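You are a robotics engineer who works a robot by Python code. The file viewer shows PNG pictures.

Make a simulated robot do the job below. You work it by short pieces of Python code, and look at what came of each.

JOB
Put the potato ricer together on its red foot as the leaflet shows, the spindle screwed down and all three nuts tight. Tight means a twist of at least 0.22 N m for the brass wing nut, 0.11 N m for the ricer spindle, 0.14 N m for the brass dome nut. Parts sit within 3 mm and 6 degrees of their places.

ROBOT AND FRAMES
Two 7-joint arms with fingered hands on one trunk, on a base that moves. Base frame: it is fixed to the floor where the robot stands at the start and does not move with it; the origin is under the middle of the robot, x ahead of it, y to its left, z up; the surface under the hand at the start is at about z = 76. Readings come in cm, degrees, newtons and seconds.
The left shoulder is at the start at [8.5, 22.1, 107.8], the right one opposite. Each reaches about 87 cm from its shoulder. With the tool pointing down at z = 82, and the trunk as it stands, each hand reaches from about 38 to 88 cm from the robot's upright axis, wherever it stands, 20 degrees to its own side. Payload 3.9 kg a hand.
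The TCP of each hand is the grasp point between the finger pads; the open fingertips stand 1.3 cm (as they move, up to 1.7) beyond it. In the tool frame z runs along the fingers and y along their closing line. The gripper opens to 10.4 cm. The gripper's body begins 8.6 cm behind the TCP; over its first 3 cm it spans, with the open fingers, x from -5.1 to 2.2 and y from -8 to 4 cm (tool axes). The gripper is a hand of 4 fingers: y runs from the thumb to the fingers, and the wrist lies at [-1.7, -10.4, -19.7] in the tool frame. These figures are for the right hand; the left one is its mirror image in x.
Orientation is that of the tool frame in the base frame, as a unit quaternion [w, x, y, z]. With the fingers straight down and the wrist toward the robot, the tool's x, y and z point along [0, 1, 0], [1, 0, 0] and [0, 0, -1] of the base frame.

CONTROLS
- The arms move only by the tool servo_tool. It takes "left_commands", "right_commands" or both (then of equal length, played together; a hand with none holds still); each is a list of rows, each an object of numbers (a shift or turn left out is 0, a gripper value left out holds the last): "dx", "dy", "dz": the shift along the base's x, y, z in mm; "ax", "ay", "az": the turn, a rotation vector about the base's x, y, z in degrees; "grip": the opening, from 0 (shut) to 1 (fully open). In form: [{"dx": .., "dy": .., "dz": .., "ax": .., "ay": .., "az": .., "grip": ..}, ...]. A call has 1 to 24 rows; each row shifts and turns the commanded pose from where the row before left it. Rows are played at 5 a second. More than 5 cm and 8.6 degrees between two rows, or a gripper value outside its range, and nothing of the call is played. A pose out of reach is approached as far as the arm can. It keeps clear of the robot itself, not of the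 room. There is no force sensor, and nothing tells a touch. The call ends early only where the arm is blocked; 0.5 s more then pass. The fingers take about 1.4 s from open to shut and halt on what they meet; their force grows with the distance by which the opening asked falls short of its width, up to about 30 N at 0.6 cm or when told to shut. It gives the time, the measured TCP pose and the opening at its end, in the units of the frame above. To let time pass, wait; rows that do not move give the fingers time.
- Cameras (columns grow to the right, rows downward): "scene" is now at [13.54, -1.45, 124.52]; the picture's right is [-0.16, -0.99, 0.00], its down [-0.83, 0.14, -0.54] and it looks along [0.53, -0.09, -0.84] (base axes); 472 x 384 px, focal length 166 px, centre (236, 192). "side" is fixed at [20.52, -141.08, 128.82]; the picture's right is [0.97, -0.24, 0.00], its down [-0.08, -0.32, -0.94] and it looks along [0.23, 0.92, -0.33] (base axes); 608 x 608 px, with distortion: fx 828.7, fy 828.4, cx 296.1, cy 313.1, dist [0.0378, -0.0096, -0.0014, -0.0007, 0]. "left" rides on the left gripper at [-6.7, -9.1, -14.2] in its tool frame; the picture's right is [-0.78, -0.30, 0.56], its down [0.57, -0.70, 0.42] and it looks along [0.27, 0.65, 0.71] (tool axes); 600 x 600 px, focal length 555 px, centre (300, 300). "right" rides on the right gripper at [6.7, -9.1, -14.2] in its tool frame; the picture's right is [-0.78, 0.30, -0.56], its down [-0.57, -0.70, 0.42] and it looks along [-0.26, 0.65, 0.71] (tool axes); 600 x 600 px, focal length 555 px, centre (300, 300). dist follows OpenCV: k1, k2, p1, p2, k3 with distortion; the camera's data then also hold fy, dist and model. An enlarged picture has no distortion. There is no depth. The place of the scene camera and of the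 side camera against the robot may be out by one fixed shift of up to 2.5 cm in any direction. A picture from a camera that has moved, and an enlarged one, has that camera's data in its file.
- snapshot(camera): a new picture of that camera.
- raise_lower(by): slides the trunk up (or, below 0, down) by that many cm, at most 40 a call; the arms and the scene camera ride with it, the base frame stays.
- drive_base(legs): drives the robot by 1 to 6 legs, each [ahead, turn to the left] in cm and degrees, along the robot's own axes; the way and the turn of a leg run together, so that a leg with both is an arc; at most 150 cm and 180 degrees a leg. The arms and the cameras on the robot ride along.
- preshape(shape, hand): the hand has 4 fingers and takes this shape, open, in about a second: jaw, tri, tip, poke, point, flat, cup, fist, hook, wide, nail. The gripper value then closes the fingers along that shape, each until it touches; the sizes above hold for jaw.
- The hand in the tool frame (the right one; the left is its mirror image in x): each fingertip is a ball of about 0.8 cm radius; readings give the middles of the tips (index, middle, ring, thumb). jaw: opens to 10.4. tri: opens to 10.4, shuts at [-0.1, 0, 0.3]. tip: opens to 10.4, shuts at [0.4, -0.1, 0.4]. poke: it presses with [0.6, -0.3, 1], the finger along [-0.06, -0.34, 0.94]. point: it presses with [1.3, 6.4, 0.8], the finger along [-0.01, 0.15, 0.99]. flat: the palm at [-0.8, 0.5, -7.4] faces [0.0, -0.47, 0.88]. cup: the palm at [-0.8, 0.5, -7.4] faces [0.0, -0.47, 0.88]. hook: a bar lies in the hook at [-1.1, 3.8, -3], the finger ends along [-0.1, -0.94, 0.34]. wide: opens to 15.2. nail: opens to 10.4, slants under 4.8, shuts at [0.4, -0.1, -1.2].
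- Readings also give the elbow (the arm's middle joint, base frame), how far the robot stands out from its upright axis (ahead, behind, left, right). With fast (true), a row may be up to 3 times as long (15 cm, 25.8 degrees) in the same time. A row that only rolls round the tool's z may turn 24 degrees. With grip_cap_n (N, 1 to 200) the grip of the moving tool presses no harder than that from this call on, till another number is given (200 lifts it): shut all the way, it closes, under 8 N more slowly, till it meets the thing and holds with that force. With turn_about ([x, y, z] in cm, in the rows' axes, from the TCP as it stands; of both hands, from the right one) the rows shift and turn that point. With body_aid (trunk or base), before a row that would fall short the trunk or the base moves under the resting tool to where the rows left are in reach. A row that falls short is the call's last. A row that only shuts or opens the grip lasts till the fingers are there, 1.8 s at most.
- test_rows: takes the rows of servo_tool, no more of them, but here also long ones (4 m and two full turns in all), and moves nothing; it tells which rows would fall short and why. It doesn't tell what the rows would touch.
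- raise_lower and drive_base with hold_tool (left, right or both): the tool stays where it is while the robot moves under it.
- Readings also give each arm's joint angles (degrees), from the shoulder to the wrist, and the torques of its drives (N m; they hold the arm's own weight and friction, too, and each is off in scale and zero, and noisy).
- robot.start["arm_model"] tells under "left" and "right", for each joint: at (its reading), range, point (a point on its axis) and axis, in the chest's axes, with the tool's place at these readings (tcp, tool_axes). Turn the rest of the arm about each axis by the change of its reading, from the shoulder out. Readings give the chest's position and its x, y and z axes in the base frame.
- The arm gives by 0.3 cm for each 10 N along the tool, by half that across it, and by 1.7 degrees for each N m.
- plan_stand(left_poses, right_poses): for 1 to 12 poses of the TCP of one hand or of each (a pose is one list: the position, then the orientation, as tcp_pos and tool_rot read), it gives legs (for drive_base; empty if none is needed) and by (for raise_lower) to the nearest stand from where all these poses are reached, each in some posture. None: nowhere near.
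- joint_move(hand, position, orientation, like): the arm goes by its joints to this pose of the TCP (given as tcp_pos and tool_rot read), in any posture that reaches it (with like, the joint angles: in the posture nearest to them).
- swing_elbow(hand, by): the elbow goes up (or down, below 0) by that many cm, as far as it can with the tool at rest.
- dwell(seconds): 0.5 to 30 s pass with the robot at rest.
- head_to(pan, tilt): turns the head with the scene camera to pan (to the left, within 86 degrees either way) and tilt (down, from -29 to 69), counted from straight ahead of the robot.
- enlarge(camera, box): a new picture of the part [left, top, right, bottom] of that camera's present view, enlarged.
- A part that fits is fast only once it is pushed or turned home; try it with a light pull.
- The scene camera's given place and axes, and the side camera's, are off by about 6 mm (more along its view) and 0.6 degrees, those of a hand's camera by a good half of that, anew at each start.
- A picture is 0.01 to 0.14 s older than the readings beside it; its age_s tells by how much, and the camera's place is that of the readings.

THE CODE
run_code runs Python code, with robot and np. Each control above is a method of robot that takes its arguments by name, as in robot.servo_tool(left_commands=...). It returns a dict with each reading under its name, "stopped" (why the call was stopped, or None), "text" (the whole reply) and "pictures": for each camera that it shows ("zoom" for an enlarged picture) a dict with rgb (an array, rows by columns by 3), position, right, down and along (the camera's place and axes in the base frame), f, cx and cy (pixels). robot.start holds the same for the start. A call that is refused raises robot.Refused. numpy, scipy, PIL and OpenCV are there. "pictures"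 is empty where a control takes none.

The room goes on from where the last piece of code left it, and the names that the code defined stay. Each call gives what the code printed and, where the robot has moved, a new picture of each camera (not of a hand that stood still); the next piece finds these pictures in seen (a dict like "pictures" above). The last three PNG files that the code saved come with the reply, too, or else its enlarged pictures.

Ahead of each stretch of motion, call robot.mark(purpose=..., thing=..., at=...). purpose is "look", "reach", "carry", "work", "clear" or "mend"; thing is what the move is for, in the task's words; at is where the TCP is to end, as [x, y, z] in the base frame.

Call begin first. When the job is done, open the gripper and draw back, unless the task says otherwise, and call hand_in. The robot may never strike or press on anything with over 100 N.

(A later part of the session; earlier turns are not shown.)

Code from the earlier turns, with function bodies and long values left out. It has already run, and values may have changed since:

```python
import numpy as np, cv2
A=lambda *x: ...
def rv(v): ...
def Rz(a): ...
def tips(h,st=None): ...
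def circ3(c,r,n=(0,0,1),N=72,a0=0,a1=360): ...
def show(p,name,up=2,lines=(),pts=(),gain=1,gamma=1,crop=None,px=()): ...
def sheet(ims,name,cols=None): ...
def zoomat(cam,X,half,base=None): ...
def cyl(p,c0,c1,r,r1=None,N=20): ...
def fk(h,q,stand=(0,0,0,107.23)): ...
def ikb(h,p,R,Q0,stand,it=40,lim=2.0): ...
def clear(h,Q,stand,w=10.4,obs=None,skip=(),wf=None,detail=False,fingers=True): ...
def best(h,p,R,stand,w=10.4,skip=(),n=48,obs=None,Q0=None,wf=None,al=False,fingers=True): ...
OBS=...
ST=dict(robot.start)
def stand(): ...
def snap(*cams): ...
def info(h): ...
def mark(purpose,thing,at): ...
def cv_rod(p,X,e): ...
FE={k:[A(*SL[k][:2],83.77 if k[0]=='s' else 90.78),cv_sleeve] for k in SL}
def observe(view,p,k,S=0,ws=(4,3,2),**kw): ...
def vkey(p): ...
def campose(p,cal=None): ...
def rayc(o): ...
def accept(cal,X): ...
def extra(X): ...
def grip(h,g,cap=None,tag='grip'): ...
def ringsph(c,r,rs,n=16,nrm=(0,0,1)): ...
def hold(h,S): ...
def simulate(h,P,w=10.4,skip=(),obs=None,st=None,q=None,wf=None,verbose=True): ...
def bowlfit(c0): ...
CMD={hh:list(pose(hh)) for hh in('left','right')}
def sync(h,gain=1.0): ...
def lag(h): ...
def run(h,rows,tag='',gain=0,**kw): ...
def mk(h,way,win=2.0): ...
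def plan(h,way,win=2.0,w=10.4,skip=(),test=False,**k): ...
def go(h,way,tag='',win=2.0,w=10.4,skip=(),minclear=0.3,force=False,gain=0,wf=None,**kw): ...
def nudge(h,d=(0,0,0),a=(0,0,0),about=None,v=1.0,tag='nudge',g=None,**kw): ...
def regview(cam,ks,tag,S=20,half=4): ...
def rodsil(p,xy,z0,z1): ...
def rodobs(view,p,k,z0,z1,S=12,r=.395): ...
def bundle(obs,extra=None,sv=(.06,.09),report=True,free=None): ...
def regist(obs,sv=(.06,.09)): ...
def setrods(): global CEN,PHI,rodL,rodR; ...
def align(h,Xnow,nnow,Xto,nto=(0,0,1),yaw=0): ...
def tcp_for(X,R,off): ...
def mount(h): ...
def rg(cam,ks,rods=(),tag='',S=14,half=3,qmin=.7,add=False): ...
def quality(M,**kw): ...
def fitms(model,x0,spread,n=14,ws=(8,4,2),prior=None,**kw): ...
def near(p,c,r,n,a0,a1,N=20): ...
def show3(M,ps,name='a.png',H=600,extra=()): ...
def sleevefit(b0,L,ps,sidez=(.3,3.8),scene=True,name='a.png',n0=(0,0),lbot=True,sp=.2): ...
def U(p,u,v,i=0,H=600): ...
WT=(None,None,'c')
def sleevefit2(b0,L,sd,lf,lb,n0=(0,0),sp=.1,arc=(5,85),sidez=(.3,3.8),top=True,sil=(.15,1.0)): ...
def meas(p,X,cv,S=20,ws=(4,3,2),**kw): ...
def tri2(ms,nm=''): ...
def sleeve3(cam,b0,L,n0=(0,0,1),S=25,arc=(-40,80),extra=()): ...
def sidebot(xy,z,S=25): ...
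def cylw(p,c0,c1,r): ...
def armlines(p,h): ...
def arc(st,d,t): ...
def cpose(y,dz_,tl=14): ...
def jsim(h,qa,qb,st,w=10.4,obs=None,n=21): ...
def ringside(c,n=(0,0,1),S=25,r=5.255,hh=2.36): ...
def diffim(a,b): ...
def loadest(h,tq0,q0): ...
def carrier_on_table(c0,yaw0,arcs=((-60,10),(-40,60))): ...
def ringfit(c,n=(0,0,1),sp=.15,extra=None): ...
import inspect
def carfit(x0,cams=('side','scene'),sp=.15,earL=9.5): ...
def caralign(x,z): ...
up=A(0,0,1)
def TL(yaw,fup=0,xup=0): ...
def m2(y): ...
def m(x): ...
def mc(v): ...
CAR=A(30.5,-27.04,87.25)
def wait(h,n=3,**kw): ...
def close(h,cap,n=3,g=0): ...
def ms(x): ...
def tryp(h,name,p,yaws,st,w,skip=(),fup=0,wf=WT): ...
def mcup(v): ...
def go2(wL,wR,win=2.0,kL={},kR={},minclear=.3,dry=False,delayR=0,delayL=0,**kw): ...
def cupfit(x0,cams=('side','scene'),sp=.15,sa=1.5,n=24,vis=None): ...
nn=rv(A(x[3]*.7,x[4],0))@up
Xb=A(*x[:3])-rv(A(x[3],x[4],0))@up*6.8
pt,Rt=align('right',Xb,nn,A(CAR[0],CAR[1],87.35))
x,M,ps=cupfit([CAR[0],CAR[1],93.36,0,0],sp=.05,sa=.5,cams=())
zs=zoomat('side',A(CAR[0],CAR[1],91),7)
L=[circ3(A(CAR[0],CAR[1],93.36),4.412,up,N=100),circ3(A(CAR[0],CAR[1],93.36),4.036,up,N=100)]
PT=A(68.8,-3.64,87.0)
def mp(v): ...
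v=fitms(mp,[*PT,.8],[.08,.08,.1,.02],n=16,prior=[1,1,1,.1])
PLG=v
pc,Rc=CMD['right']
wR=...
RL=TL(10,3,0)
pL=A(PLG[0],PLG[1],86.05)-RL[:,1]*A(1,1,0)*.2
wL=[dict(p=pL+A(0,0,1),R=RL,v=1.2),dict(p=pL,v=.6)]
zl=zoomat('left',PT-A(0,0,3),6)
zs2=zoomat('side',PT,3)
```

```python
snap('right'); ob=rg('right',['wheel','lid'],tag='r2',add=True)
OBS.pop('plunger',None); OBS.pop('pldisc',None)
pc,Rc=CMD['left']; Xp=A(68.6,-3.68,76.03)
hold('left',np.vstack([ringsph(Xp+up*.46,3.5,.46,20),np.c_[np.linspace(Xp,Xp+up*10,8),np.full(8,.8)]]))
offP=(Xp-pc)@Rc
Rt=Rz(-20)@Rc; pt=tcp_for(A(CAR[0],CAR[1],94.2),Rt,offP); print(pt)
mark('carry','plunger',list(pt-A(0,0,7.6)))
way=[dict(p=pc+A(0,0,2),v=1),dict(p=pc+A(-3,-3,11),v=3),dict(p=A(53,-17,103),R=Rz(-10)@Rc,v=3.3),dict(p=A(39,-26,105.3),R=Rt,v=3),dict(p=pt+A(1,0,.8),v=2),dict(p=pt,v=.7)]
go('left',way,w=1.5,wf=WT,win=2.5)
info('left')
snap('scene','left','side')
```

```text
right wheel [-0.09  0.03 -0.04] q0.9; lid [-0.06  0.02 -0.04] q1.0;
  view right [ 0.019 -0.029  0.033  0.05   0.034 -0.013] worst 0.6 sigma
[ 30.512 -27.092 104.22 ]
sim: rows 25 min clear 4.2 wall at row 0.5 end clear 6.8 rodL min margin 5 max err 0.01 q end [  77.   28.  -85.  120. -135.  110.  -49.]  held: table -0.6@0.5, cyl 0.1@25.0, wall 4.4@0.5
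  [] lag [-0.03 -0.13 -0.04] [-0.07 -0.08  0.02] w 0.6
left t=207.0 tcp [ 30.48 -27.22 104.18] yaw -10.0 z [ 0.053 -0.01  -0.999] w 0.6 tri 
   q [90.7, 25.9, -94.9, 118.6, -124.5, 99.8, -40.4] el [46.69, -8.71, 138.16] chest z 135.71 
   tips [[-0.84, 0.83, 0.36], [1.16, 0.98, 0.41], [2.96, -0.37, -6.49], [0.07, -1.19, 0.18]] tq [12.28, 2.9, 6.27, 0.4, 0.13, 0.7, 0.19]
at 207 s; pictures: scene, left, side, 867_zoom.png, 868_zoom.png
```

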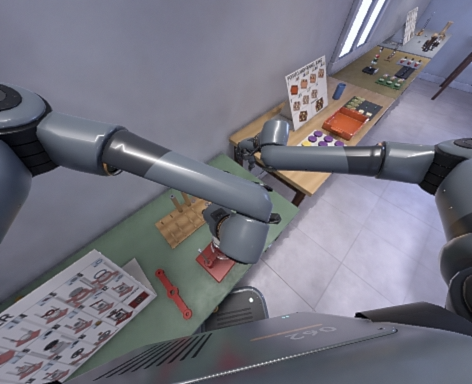

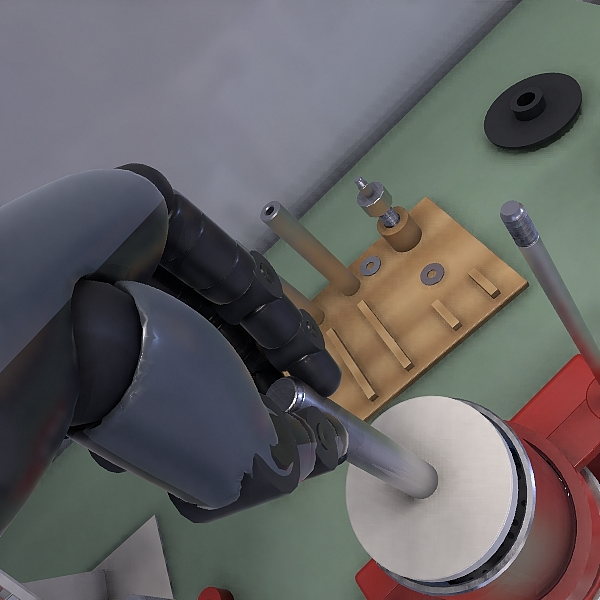

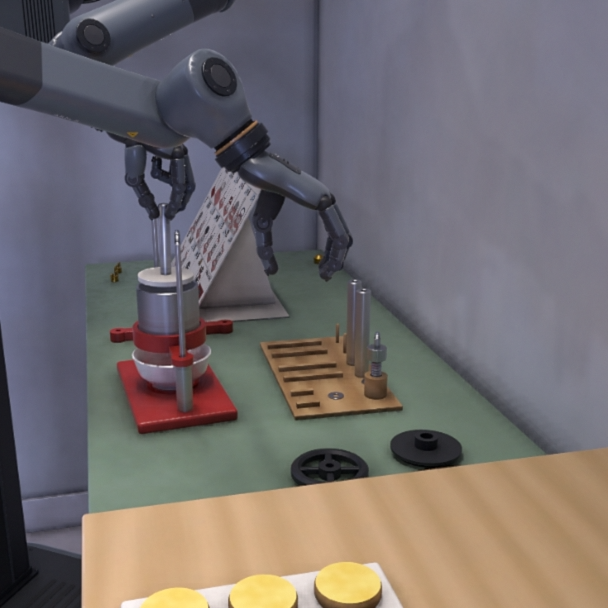

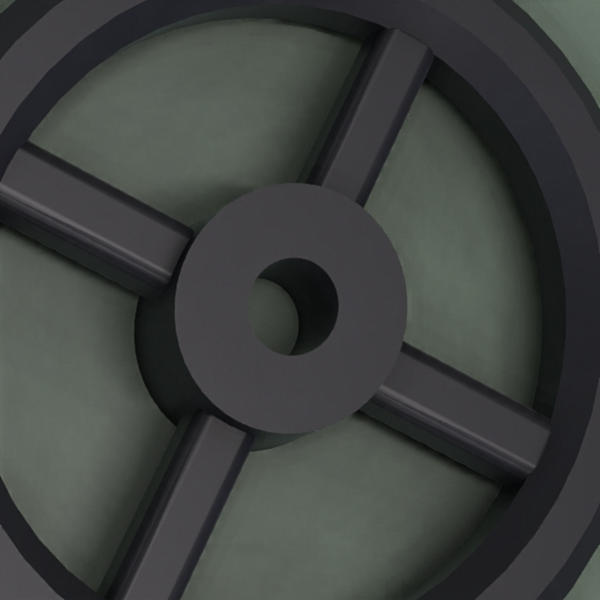

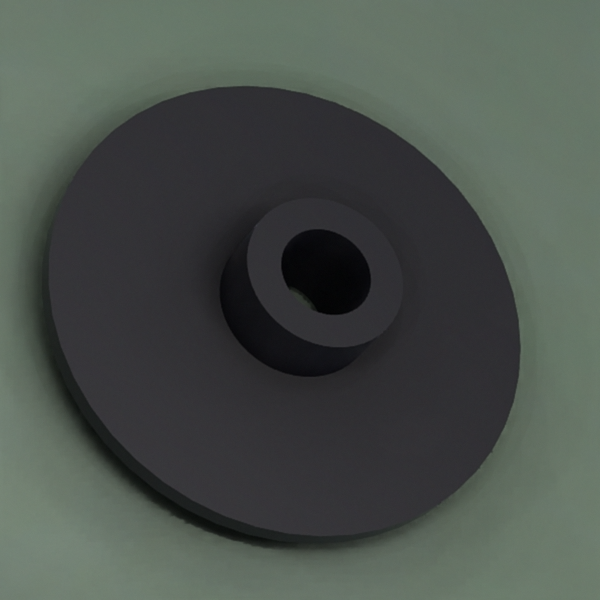

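```python
def plfit(x0,sp=.1,sa=1):
    c0=A(*x0[:3]); zs=zoomat('side',c0+up*2,7); zl=zoomat('left',c0,6.5)
    def m(v):
        nn=rv(A(v[3],v[4],0))@up; cc=A(*v[:3]); r=3.95
        return [(zl,near(zl,cc,r,nn,100,300,40)),(zl,near(zl,cc-nn*.93,r,nn,-60,60,30))]+[(zs,L) for L in cyl(zs,cc+nn*2,cc+nn*7,.79,N=14)]+[(zs,near(zs,cc,r,nn,200,265,14)),(zs,near(zs,cc,r,nn,100,150,14)),(zs,near(zs,cc-nn*.93,r,nn,-70,0,14))]+[(zs,L) for L in cyl(zs,cc-nn*.7,cc-nn*.2,r,N=5)]
    x=fitms(m,x0,[sp,sp,sp*.5,sa,sa],n=30,prior=[1,1,1,10,10]); return x,m(x),[zl,zs]
x,M,ps=plfit([30.5,-27.1,95.1,0,0])
CY=A(CAR[0],CAR[1],93.36)
show3(M,ps,'a.png',800,extra=[circ3(CY,4.412,up,N=100),circ3(CY,4.036,up,N=100)])
```

```text
fit [ 30.392 -27.111  95.08   -1.874   1.4  ] q ['0.52', '0.52', '0.51', '0.51']
at 207 s; pictures: a.png
```

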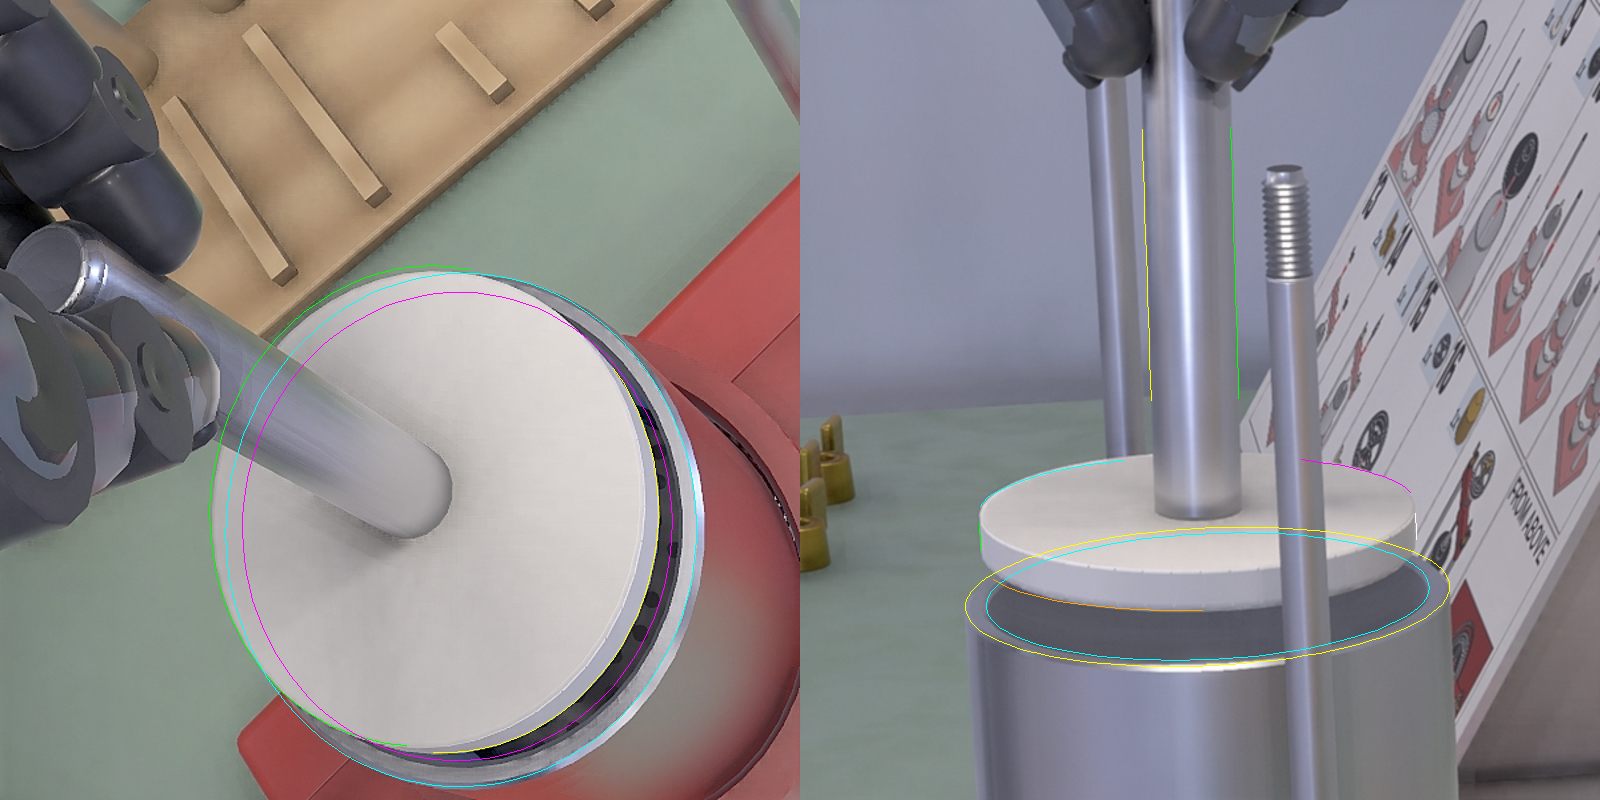

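```python
ob=rg('left',['lid','w1','w2','l2'],rods=[('rodR',92,101)],tag='c8')
def plfit(x0,sp=.1,sa=1):
    c0=A(*x0[:3]); zs=zoomat('side',c0+up*2,7); zl=zoomat('left',c0,6.5)
    def m(v):
        nn=rv(A(v[3],v[4],0))@up; cc=A(*v[:3]); r=v[5]
        return [(zl,near(zl,cc,r,nn,100,300,40)),(zl,near(zl,cc-nn*.93,r,nn,-60,60,30))]+[(zl,L) for L in cyl(zl,cc+nn*.5,cc+nn*6.3,.785,N=20)]+[(zs,L) for L in cyl(zs,cc+nn*2,cc+nn*7,.785,N=14)]+[(zs,near(zs,cc,r,nn,200,265,14)),(zs,near(zs,cc,r,nn,100,150,14)),(zs,near(zs,cc-nn*.93,r,nn,-70,0,14))]+[(zs,L) for L in cyl(zs,cc-nn*.7,cc-nn*.2,r,N=5)]
    x=fitms(m,x0,[sp,sp,sp*.5,sa,sa,.02],n=30,prior=[1,1,1,10,10,.1]); return x,m(x),[zl,zs]
x,M,ps=plfit([30.4,-27.1,95.08,-.5,1.2,3.93],sp=.05)
show3(M,ps,'a.png',800,extra=[circ3(CY,4.412,up,N=100),circ3(CY,4.036,up,N=100)])
```

```text
left lid [-0.05 -0.07 -0.01] q1.0; w1 [-0.04 -0.06 -0.04] q1.0; w2 [-0.04 -0.09 -0.03] q1.0; l2 [-0.01 -0.05 -0.02] q0.7; rodR [-0.02 -0.09  0.  ] q1.0;
  view left [-0.047  0.026  0.05   0.021 -0.03   0.022] worst 0.8 sigma
  fit [ 30.384 -27.056  95.092  -0.979   1.534   3.899] q ['0.46', '0.45', '0.45', '0.45']
at 207 s; pictures: a.png
```

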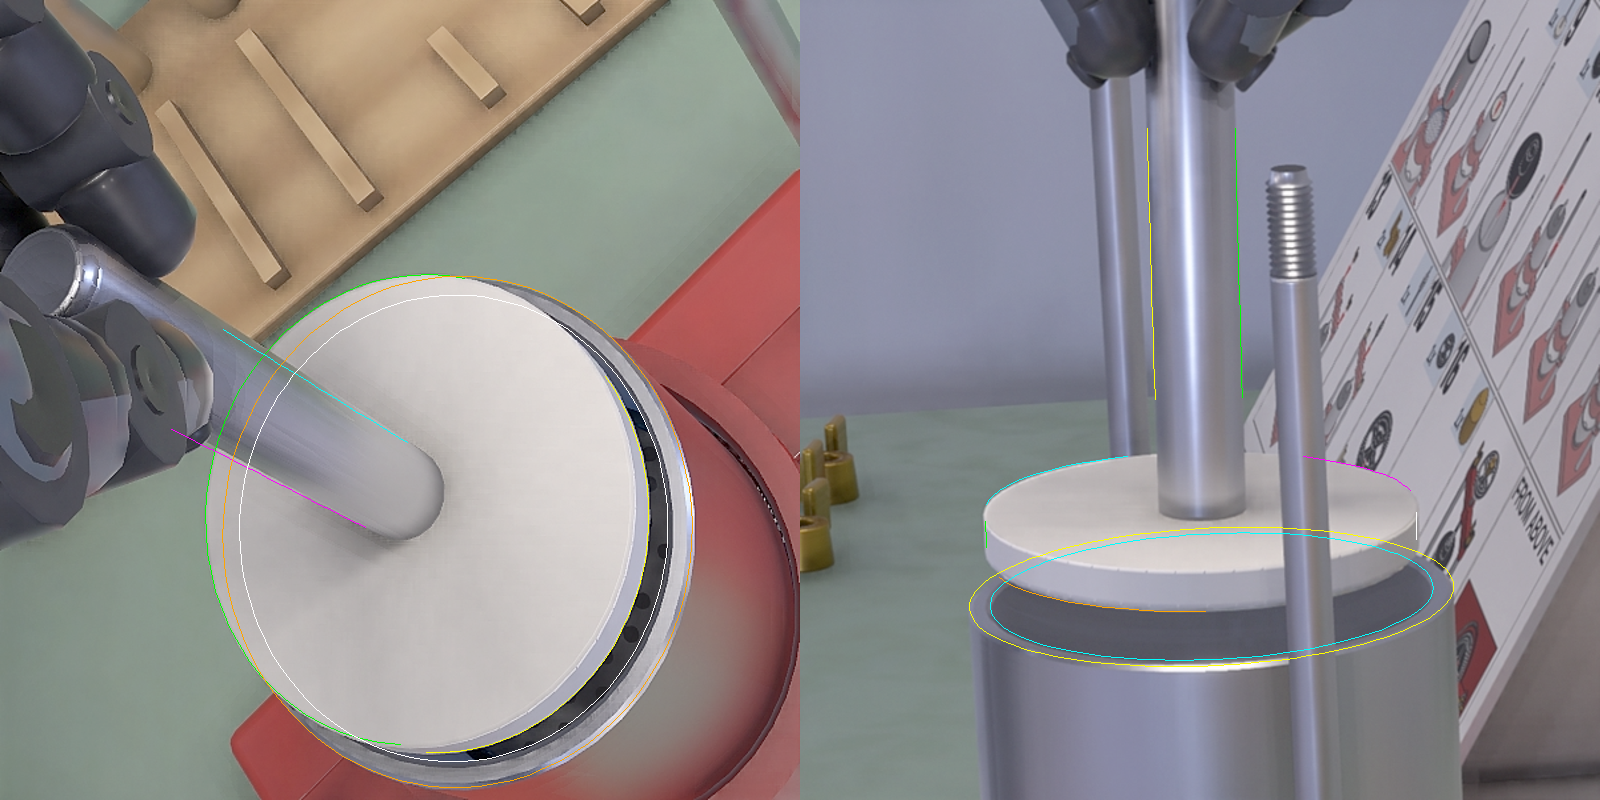

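```python
nn=rv(A(x[3],x[4],0))@up; Xb=A(*x[:3])-nn*.93
pt,Rt=align('left',Xb,nn,A(CAR[0],CAR[1],93.6))
go('left',[dict(p=pt,R=Rt,v=.35),dict(p=pt-A(0,0,1.6),v=.4)],w=1.5,wf=WT,win=0,force=True)
snap('left','side')
zs=zoomat('side',CY+up*3,8); zl=zoomat('left',CY,7)
show3([],[zl,zs],'a.png',800,extra=[circ3(CY,4.412,up,N=100),circ3(CY-up*.43,3.9,up,N=100)])
```

```text
sim: rows 6 min clear 6.0 rodL at row 6.0 end clear 6.0 rodL min margin 14 max err 0.00 q end [  89.   22.  -97.  116. -126.  100.  -40.]  held: cyl -2.1@6.0, carrier 4.0@6.0, rodL 5.1@1.5
  [] lag [ 0.04 -0.07 -0.01] [-0.06 -0.26 -0.04] w 0.58
at 209 s; pictures: scene, left, side, a.png
```

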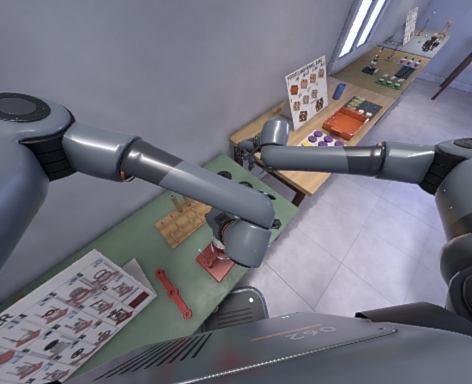

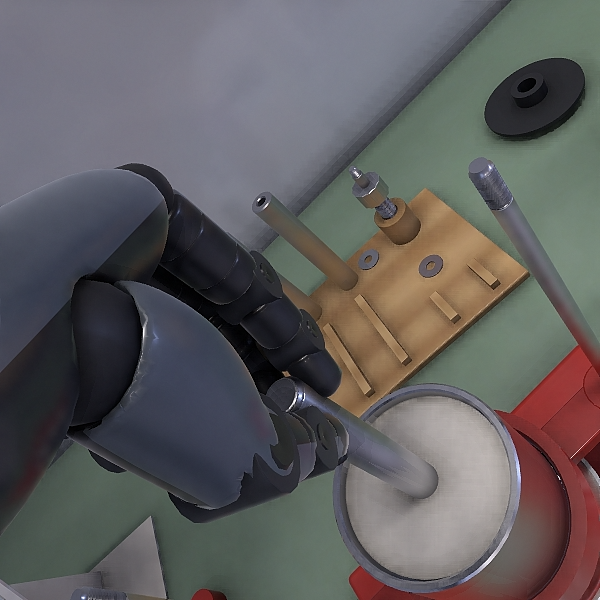

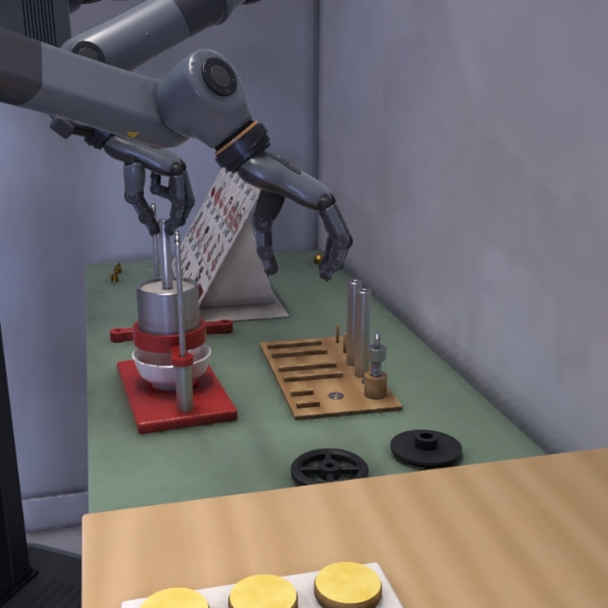

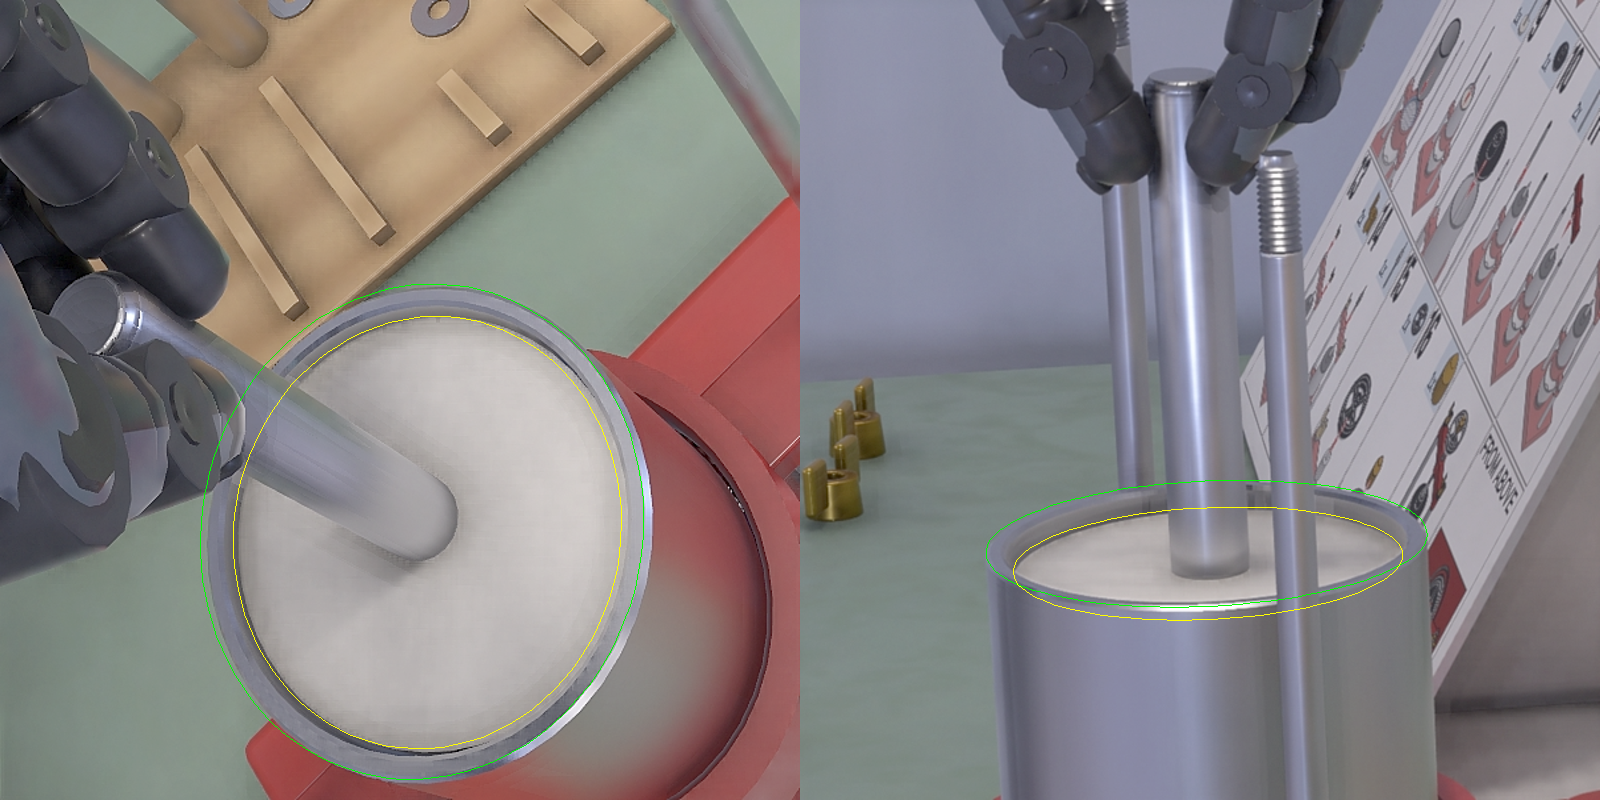

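```python
pc,Rc=CMD['left']; hold('left',None)
go('left',[dict(p=pc+A(.03,0,-4.8),v=1.2),dict(p=pc+A(.04,0,-5.47),v=.35)],w=1.5,wf=WT,win=0)
snap('side'); zs0=zoomat('side',CY+up*2,5)
mark('clear','plunger',[35,-20,104])
grip('left',.35)
snap('left','side')
zs=zoomat('side',CY+up*2,5); zl=zoomat('left',CY,7)
ex=[circ3(CY,4.412,up,N=100),circ3(A(CAR[0],CAR[1],97.53),.7,up,N=40)]
show3([],[zs0,zs],'a.png',800,extra=ex); show3([],[zl],'b.png',800,extra=ex)
```

```text
sim: rows 6 min clear 2.1 cyl at row 6.0 end clear 2.1 cyl min margin 15 max err 0.00 q end [  85.   18. -103.  110. -132.   97.  -38.] 
  [] lag [ 0.03 -0.12 -0.01] [-0.13 -0.18 -0.04] w 0.58
  [grip] lag [ 0.05 -0.13 -0.03] [-0.13 -0.18 -0.04] w 3.66
at 212 s; pictures: scene, left, side, a.png, b.png
```

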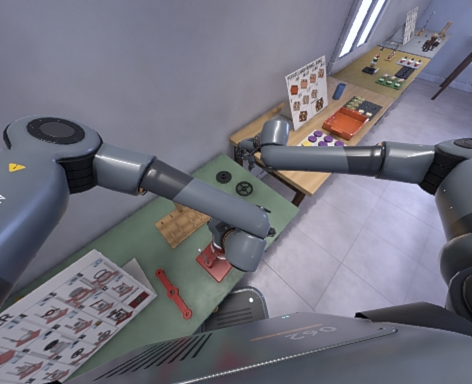

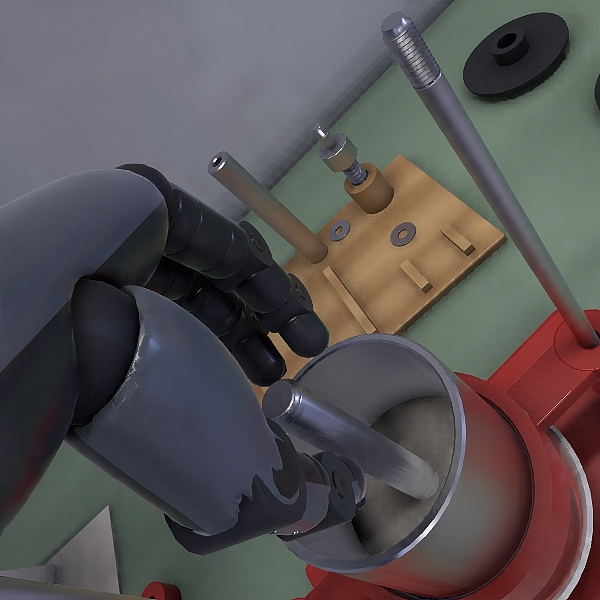

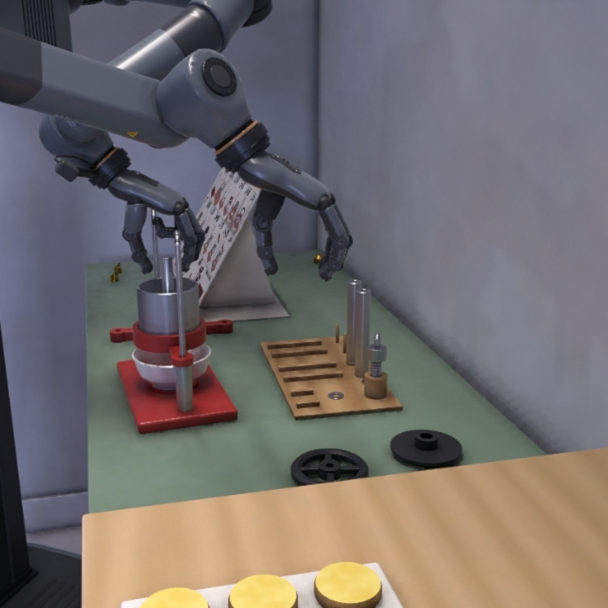

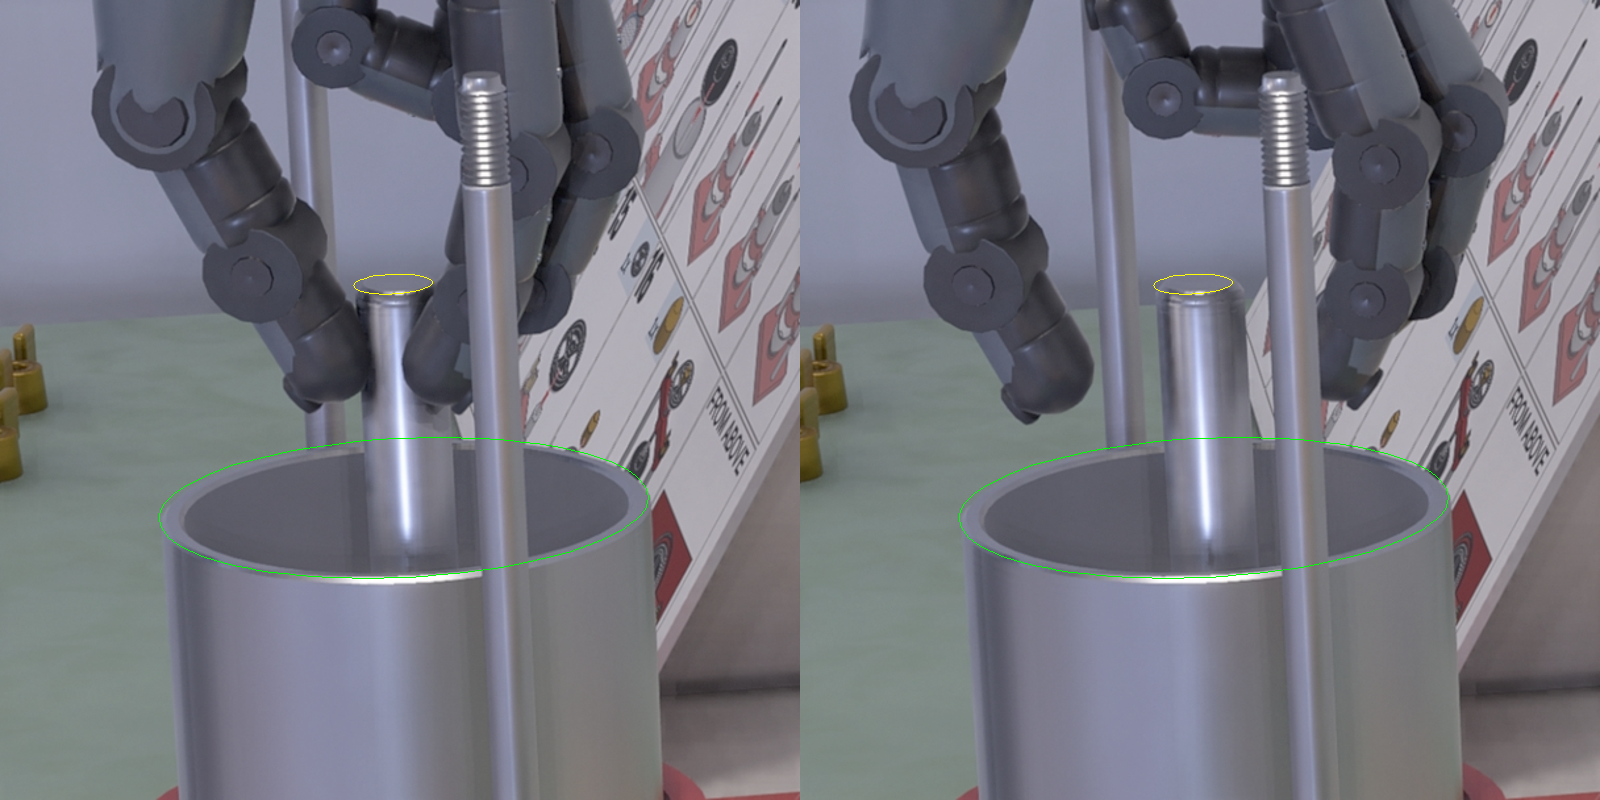

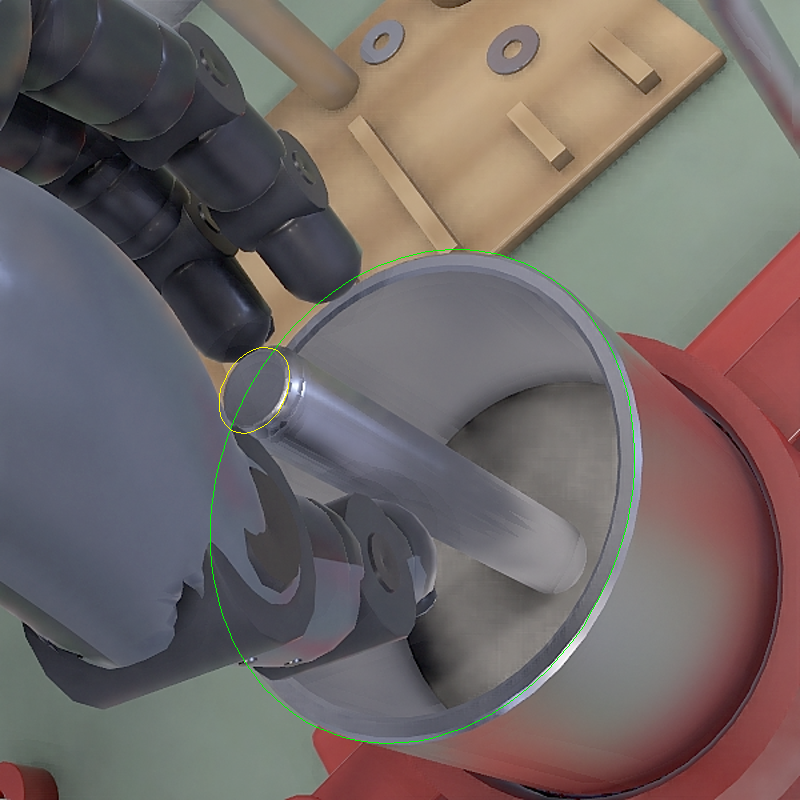

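```python
import time
OBS['stem']=('c',30.6,-27.04,93,97.55,.8)
RLp=FE['rodL'][0]; RRp=FE['rodR'][0]
tasks={ # hand, pos, yaws, trunks
'lid':('right',(60.5,-53.5,78.3),(-20,10),(115,124)),
'lidto':('right',(30.6,-27,101),(0,20),(124,135,147)),
'l1':('right',(59.9,-23.7,89.7),(0,),(124,135)),
'l1to':('right',(29.8,-17.6,116.7),(0,30),(135,147)),
'l2to':('right',(31.4,-36.5,116.7),(0,30),(135,147)),
'w1':('right',(60.1,-31.6,77.0),(0,),(115,124)),
'spin0':('right',(30.6,-27,108),(90,),(147,)),
'spin1':('right',(30.6,-27,108),(-90,),(147,)),
'spin2':('right',(30.6,-27,108),(180,),(147,)),
'bar':('left',(33,-1.25,77.4),(-90,),(124,135)),
'barto':('left',(30.6,-27,105),(5,),(135,147)),
'wn':('left',(25,43.5,78),(0,60),(115,124,135)),
'wnR':('left',(31.4,-36.5,105),(-60,),(135,147)),
}
def sc1(h,p,yw,st):
    r=best(h,A(*p),TL(yw),st,3,(),n=14,wf=WT,al=True,obs={k:OBS[k] for k in('wall','leaflet')})
    if r is None: return -1
    Q,c,kk,mg=r; ok=(Q[:,5]<0) if h=='right' else np.ones(len(Q),bool)
    ok&=c>1
    return float(mg[ok].max()) if ok.any() else -1
t0=time.time(); RES={}
for bx in(-14,-8,-2):
  for by in(-18,-10,-2):
    for hd in(-20,-5,10):
        r={}
        for nm,(h,p,ys,ts) in tasks.items():
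            r[nm]=max(sc1(h,p,yw,(bx,by,hd,z)) for yw in ys for z in ts)
        RES[(bx,by,hd)]=r
        print((bx,by,hd),' '.join('%s %d'%(k,v) for k,v in r.items()),' min %d'%min(r.values()))
    if time.time()-t0>250: break
print(time.time()-t0)
```

```text
(-14, -18, -20) lid -1 lidto 41 l1 -1 l1to 25 l2to 22 w1 -1 spin0 44 spin1 2 spin2 24 bar 70 barto 26 wn 45 wnR 36  min -1
(-14, -18, -5) lid 53 lidto 36 l1 24 l1to 19 l2to 10 w1 44 spin0 31 spin1 -1 spin2 19 bar 62 barto 34 wn 58 wnR 41  min -1
(-14, -18, 10) lid 67 lidto 25 l1 57 l1to 11 l2to 5 w1 64 spin0 18 spin1 2 spin2 29 bar 57 barto 35 wn 62 wnR 37  min 2
(-14, -10, -20) lid -1 lidto 37 l1 -1 l1to 23 l2to 23 w1 -1 spin0 45 spin1 2 spin2 21 bar 67 barto 36 wn 42 wnR 47  min -1
(-14, -10, -5) lid 38 lidto 28 l1 54 l1to 14 l2to 11 w1 57 spin0 31 spin1 2 spin2 34 bar 60 barto 30 wn 46 wnR 42  min 2
(-14, -10, 10) lid 65 lidto 23 l1 65 l1to 5 l2to 15 w1 61 spin0 22 spin1 4 spin2 2 bar 52 barto 24 wn 64 wnR 22  min 2
(-14, -2, -20) lid -1 lidto 37 l1 -1 l1to 21 l2to 26 w1 -1 spin0 18 spin1 10 spin2 -1 bar 64 barto 34 wn 29 wnR 42  min -1
(-14, -2, -5) lid -1 lidto 32 l1 55 l1to 11 l2to 18 w1 55 spin0 35 spin1 2 spin2 30 bar 55 barto 23 wn 48 wnR 25  min -1
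(-14, -2, 10) lid 49 lidto 28 l1 65 l1to 3 l2to 15 w1 58 spin0 27 spin1 5 spin2 22 bar 53 barto 4 wn 64 wnR 3  min 3
(-8, -18, -20) lid 49 lidto 33 l1 27 l1to 19 l2to 14 w1 34 spin0 32 spin1 -1 spin2 -1 bar 59 barto 23 wn 42 wnR 29  min -1
(-8, -18, -5) lid 69 lidto 27 l1 44 l1to 10 l2to 4 w1 50 spin0 20 spin1 2 spin2 19 bar 58 barto 31 wn 54 wnR 40  min 2
(-8, -18, 10) lid 69 lidto 21 l1 62 l1to 2 l2to 2 w1 59 spin0 11 spin1 -1 spin2 6 bar 59 barto 30 wn 55 wnR 35  min -1
(-8, -10, -20) lid 42 lidto 29 l1 39 l1to 17 l2to 12 w1 36 spin0 31 spin1 2 spin2 -1 bar 60 barto 25 wn 32 wnR 41  min -1
(-8, -10, -5) lid 65 lidto 21 l1 59 l1to 10 l2to 4 w1 54 spin0 21 spin1 2 spin2 11 bar 67 barto 26 wn 50 wnR 39  min 2
(-8, -10, 10) lid 65 lidto 17 l1 60 l1to -1 l2to 4 w1 62 spin0 9 spin1 4 spin2 9 bar 59 barto 17 wn 61 wnR 16  min -1
(-8, -2, -20) lid -1 lidto 28 l1 48 l1to 13 l2to 16 w1 50 spin0 35 spin1 6 spin2 30 bar 61 barto 35 wn 23 wnR 43  min -1
(-8, -2, -5) lid 56 lidto 23 l1 62 l1to 4 l2to 8 w1 65 spin0 23 spin1 3 spin2 4 bar 47 barto 24 wn 40 wnR 18  min 3
(-8, -2, 10) lid 66 lidto 21 l1 61 l1to -1 l2to 4 w1 65 spin0 16 spin1 3 spin2 24 bar 46 barto 8 wn 58 wnR 6  min -1
(-2, -18, -20) lid 61 lidto 28 l1 23 l1to 3 l2to 2 w1 43 spin0 19 spin1 3 spin2 35 bar 47 barto 20 wn 43 wnR 23  min 2
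(-2, -18, -5) lid 65 lidto 21 l1 40 l1to -1 l2to -1 w1 49 spin0 12 spin1 15 spin2 32 bar 59 barto 27 wn 61 wnR 32  min -1
(-2, -18, 10) lid 56 lidto 15 l1 49 l1to -1 l2to -1 w1 52 spin0 3 spin1 2 spin2 8 bar 68 barto 29 wn 67 wnR 29  min -1
(-2, -10, -20) lid 62 lidto 22 l1 49 l1to 2 l2to 5 w1 53 spin0 18 spin1 4 spin2 8 bar 52 barto 28 wn 44 wnR 35  min 2
(-2, -10, -5) lid 65 lidto 17 l1 59 l1to -1 l2to 8 w1 61 spin0 7 spin1 4 spin2 22 bar 58 barto 30 wn 30 wnR 36  min -1
(-2, -10, 10) lid 60 lidto 12 l1 35 l1to -1 l2to 2 w1 50 spin0 4 spin1 3 spin2 12 bar 53 barto 17 wn 43 wnR 17  min -1
(-2, -2, -20) lid 55 lidto 23 l1 57 l1to -1 l2to 6 w1 61 spin0 24 spin1 6 spin2 23 bar 38 barto 19 wn 18 wnR 40  min -1
(-2, -2, -5) lid 66 lidto 20 l1 57 l1to -1 l2to 8 w1 63 spin0 14 spin1 8 spin2 13 bar 58 barto 21 wn 32 wnR 24  min -1
(-2, -2, 10) lid 70 lidto 17 l1 48 l1to -1 l2to 8 w1 52 spin0 9 spin1 5 spin2 2 bar 50 barto 4 wn 44 wnR 7  min -1
45.06000256538391
at 212 s; pictures: none, as the robot has not moved
```

```python
def torso_d(h,Q,st):
    # least distance of wrist and hand camera from the trunk's axis
    out=[]
    for q in Q:
        p,R,P,AX=fk(h,q,st); sg=1 if h=='right' else -1
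        cam=p+R@A(6.7*sg,-9.1,-14.2); out.append(min(np.hypot(*(X[:2]-A(st[0],st[1]))) for X in(P[5],cam)))
    return np.array(out)
def yawrange(h,p,st,y0=0,branch=-1,step=8,fup=0,verbose=False):
    r=best(h,A(*p),TL(y0,fup),st,2,(),n=30,wf=WT,al=True,obs={k:OBS[k] for k in('wall','leaflet')})
    if r is None: return None
    Q,c,kk,mg=r; ok=(np.sign(Q[:,5])==branch)
    if not ok.any(): return None
    el=np.array([fk(h,q,st)[2][3][2] for q in Q])
    i=np.where(ok,mg,-9).argmax(); q0=Q[i]; lim=[]
    for sg in(1,-1):
        q=q0; y=y0
        for k in range(45):
            qq,e=ikb(h,A(*p),TL(y+sg*step,fup),q,st,lim=.5)
            if e[0]>.1 or np.abs(qq[0]-q).max()>30 or clear(h,qq,st,2,{k:OBS[k] for k in('wall','leaflet','rodL','rodR')},(),WT,fingers=False)[0][0]<1: break
            q=qq[0]; y+=sg*step
            if verbose and k%3==0: print(y,q.round(),torso_d(h,[q],st).round())
        lim.append(y)
    return lim
for st_ in[(-14,-18,-8),(-14,-12,-8),(-11,-16,-14),(-18,-18,-3),(-14,-24,-5)]:
    for z in(135,147):
        s=(*st_,z)
        print(s,'R centre',yawrange('right',(30.6,-27,107),s,20),'R rodR',yawrange('right',(31.4,-36.5,104.5),s,20),'R rodL',yawrange('right',(29.8,-17.6,104.5),s,20),
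          'L rodL',yawrange('left',(29.8,-17.6,104.5),s,-30,1),yawrange('left',(29.8,-17.6,104.5),s,-30,-1),'L rodR',yawrange('left',(31.4,-36.5,104.5),s,-45,1),yawrange('left',(31.4,-36.5,104.5),s,-45,-1))
    print('   lid',[sc1('right',(60.5,-53.5,78.3),yw,(*st_,z)) for z in(112,118,124) for yw in(-15,0)])
```

```text
(-14, -18, -8, 135) R centre [252, -60] R rodR [244, -84] R rodL [260, -52] L rodL [290, -166] [58, -278] L rodR [299, -69] [35, -261]
(-14, -18, -8, 147) R centre [252, -92] R rodR [244, -108] R rodL [252, -76] L rodL [322, -150] [82, -278] L rodR [83, -157] [91, -173]
   lid [51.041947410091176, 49.53277083621245, 35.113942301980806, 34.00347476813361, -1, -1]
(-14, -12, -8, 135) R centre [252, -68] R rodR [44, -100] R rodL [260, -60] L rodL [330, -190] [50, -278] L rodR [67, -69] [75, -85]
(-14, -12, -8, 147) R centre [252, -100] R rodR [236, -124] R rodL [252, -92] L rodL [330, -166] [74, -270] L rodR [43, -69] [51, -141]
   lid [27.940130556494104, 36.813078760409276, 18.965910081792728, -1, -1, -1]
(-11, -16, -14, 135) R centre [252, -60] R rodR [244, -84] R rodL [260, -52] L rodL [282, -166] [-30, -30] L rodR [315, -197] [27, -269]
(-11, -16, -14, 147) R centre [252, -92] R rodR [244, -108] R rodL [260, -76] L rodL [314, -158] [82, -334] L rodR [115, -77] [59, -261]
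   lid [52.86028042121159, 51.64093845529539, 43.20155421281911, 36.7086669702886, -1, -1]
(-18, -18, -3, 135) R centre [252, -68] R rodR [236, -84] R rodL [252, -52] L rodL [290, -158] [58, -262] L rodR [83, -61] [43, -165]
(-18, -18, -3, 147) R centre [244, -92] R rodR [380, -100] R rodL [244, -84] L rodL [322, -62] [82, -254] L rodR [59, -61] [59, -141]
   lid [38.96871741554664, 31.496394791774378, -1, -1, -1, -1]
(-14, -24, -5, 135) R centre [260, -52] R rodR [252, -76] R rodL [260, -44] L rodL [298, -54] [66, -270] L rodR [307, -69] [35, -261]
(-14, -24, -5, 147) R centre [260, -76] R rodR [252, -100] R rodL [252, -68] L rodL [330, -142] [90, -278] L rodR [131, -157] [67, -253]
   lid [54.50178056189688, 59.74083176959228, 52.01155818851962, 46.66023258997364, 32.45004046762857, 30.798506648406416]
at 212 s; pictures: none, as the robot has not moved
```

```python
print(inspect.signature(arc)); st=stand(); print(st)
CMD['left'][0]=CMD['left'][0]+A(.02,-.1,-.02)
pc,Rc=CMD['left']
wL=[dict(p=pc+A(0,0,3),v=1.5),dict(p=A(33,-24,106.5),v=3,R=TL(-20)),dict(p=A(33,-8,108),R=TL(-45),v=3.5),dict(p=A(30,9,104),R=TL(-70),v=3.5,g=.5)]
rows,out=plan('left',wL,w=4,wf=WT,skip=('stem',),test=True); qL=out[0][-1]; print(out[0][::3].round())
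def basepath(st,legs,n=8):
    S=[]; 
    for d,t in legs:
        for k in range(1,n+1): S.append(arc(st,d*k/n,t*k/n))
        st=S[-1]
    return S
from scipy.optimize import fsolve
def f(v): 
    e=basepath(st,[(-3,v[0]),(v[1],0),(-3,-8-st[2]-v[0])])[-1]; return [e[0]+13,e[1]+16]
v=fsolve(f,[75,-14]); legs=[(-3,v[0]),(v[1],0),(-3,-8-st[2]-v[0])]; print(legs)
S=basepath(st,legs); q={'left':qL,'right':A(ST['right_joint angles'])}; tgt={'left':(wL[-1]['p'],wL[-1]['R']),'right':CMD['right']}
for i,s in enumerate(S):
    for h in q:
        qq,e=ikb(h,*tgt[h],q[h],s,lim=.5); q[h]=qq[0]
        if i%3==2: print(np.round(s,1),h,q[h].round(),'err %.2f'%e[0],'clear',clear(h,qq,s,4,None,(),WT),'torso',torso_d(h,qq,s).round())
```

```text
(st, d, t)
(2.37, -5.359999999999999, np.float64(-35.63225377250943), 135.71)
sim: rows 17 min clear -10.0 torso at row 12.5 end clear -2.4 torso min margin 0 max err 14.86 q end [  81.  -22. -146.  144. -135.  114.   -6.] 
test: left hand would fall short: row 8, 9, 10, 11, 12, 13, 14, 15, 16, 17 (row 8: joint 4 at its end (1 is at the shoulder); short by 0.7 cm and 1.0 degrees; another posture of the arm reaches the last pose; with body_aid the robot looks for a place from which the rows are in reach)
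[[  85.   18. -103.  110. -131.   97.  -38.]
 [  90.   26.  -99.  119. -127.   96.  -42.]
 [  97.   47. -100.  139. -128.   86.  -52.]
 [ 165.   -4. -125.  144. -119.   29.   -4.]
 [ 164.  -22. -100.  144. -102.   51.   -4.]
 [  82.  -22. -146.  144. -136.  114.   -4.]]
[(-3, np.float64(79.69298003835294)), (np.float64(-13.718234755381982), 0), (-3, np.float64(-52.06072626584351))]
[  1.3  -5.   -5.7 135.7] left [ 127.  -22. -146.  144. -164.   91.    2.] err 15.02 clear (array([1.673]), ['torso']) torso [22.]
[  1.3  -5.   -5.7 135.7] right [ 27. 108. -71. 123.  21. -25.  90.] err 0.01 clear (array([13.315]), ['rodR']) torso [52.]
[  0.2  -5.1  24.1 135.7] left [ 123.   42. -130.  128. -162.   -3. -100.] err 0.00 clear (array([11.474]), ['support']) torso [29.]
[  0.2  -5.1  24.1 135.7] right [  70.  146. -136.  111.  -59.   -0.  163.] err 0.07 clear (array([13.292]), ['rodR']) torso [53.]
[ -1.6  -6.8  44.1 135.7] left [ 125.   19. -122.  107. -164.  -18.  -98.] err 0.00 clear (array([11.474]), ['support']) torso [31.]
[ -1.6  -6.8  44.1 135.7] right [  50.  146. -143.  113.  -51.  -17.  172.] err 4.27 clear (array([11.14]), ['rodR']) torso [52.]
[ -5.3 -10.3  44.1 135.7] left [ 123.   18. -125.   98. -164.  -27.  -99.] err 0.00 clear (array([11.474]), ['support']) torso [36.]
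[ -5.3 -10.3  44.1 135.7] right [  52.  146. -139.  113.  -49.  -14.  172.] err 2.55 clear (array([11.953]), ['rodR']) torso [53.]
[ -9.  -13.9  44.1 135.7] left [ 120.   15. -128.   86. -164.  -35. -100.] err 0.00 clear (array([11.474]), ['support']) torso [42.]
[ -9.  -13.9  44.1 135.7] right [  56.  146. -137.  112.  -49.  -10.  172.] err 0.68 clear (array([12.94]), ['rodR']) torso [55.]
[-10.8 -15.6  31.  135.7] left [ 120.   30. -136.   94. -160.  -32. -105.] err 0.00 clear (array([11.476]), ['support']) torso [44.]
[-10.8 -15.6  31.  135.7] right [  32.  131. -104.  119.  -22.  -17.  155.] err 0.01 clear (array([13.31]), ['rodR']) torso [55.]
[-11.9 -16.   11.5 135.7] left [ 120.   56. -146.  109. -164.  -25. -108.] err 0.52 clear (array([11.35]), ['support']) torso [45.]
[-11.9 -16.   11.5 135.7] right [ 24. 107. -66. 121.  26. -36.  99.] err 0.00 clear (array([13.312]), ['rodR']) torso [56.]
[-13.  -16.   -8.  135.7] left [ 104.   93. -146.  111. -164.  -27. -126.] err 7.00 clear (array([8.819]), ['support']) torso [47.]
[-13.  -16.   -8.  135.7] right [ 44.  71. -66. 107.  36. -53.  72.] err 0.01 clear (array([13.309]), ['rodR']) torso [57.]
at 212 s; pictures: scene, side
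```

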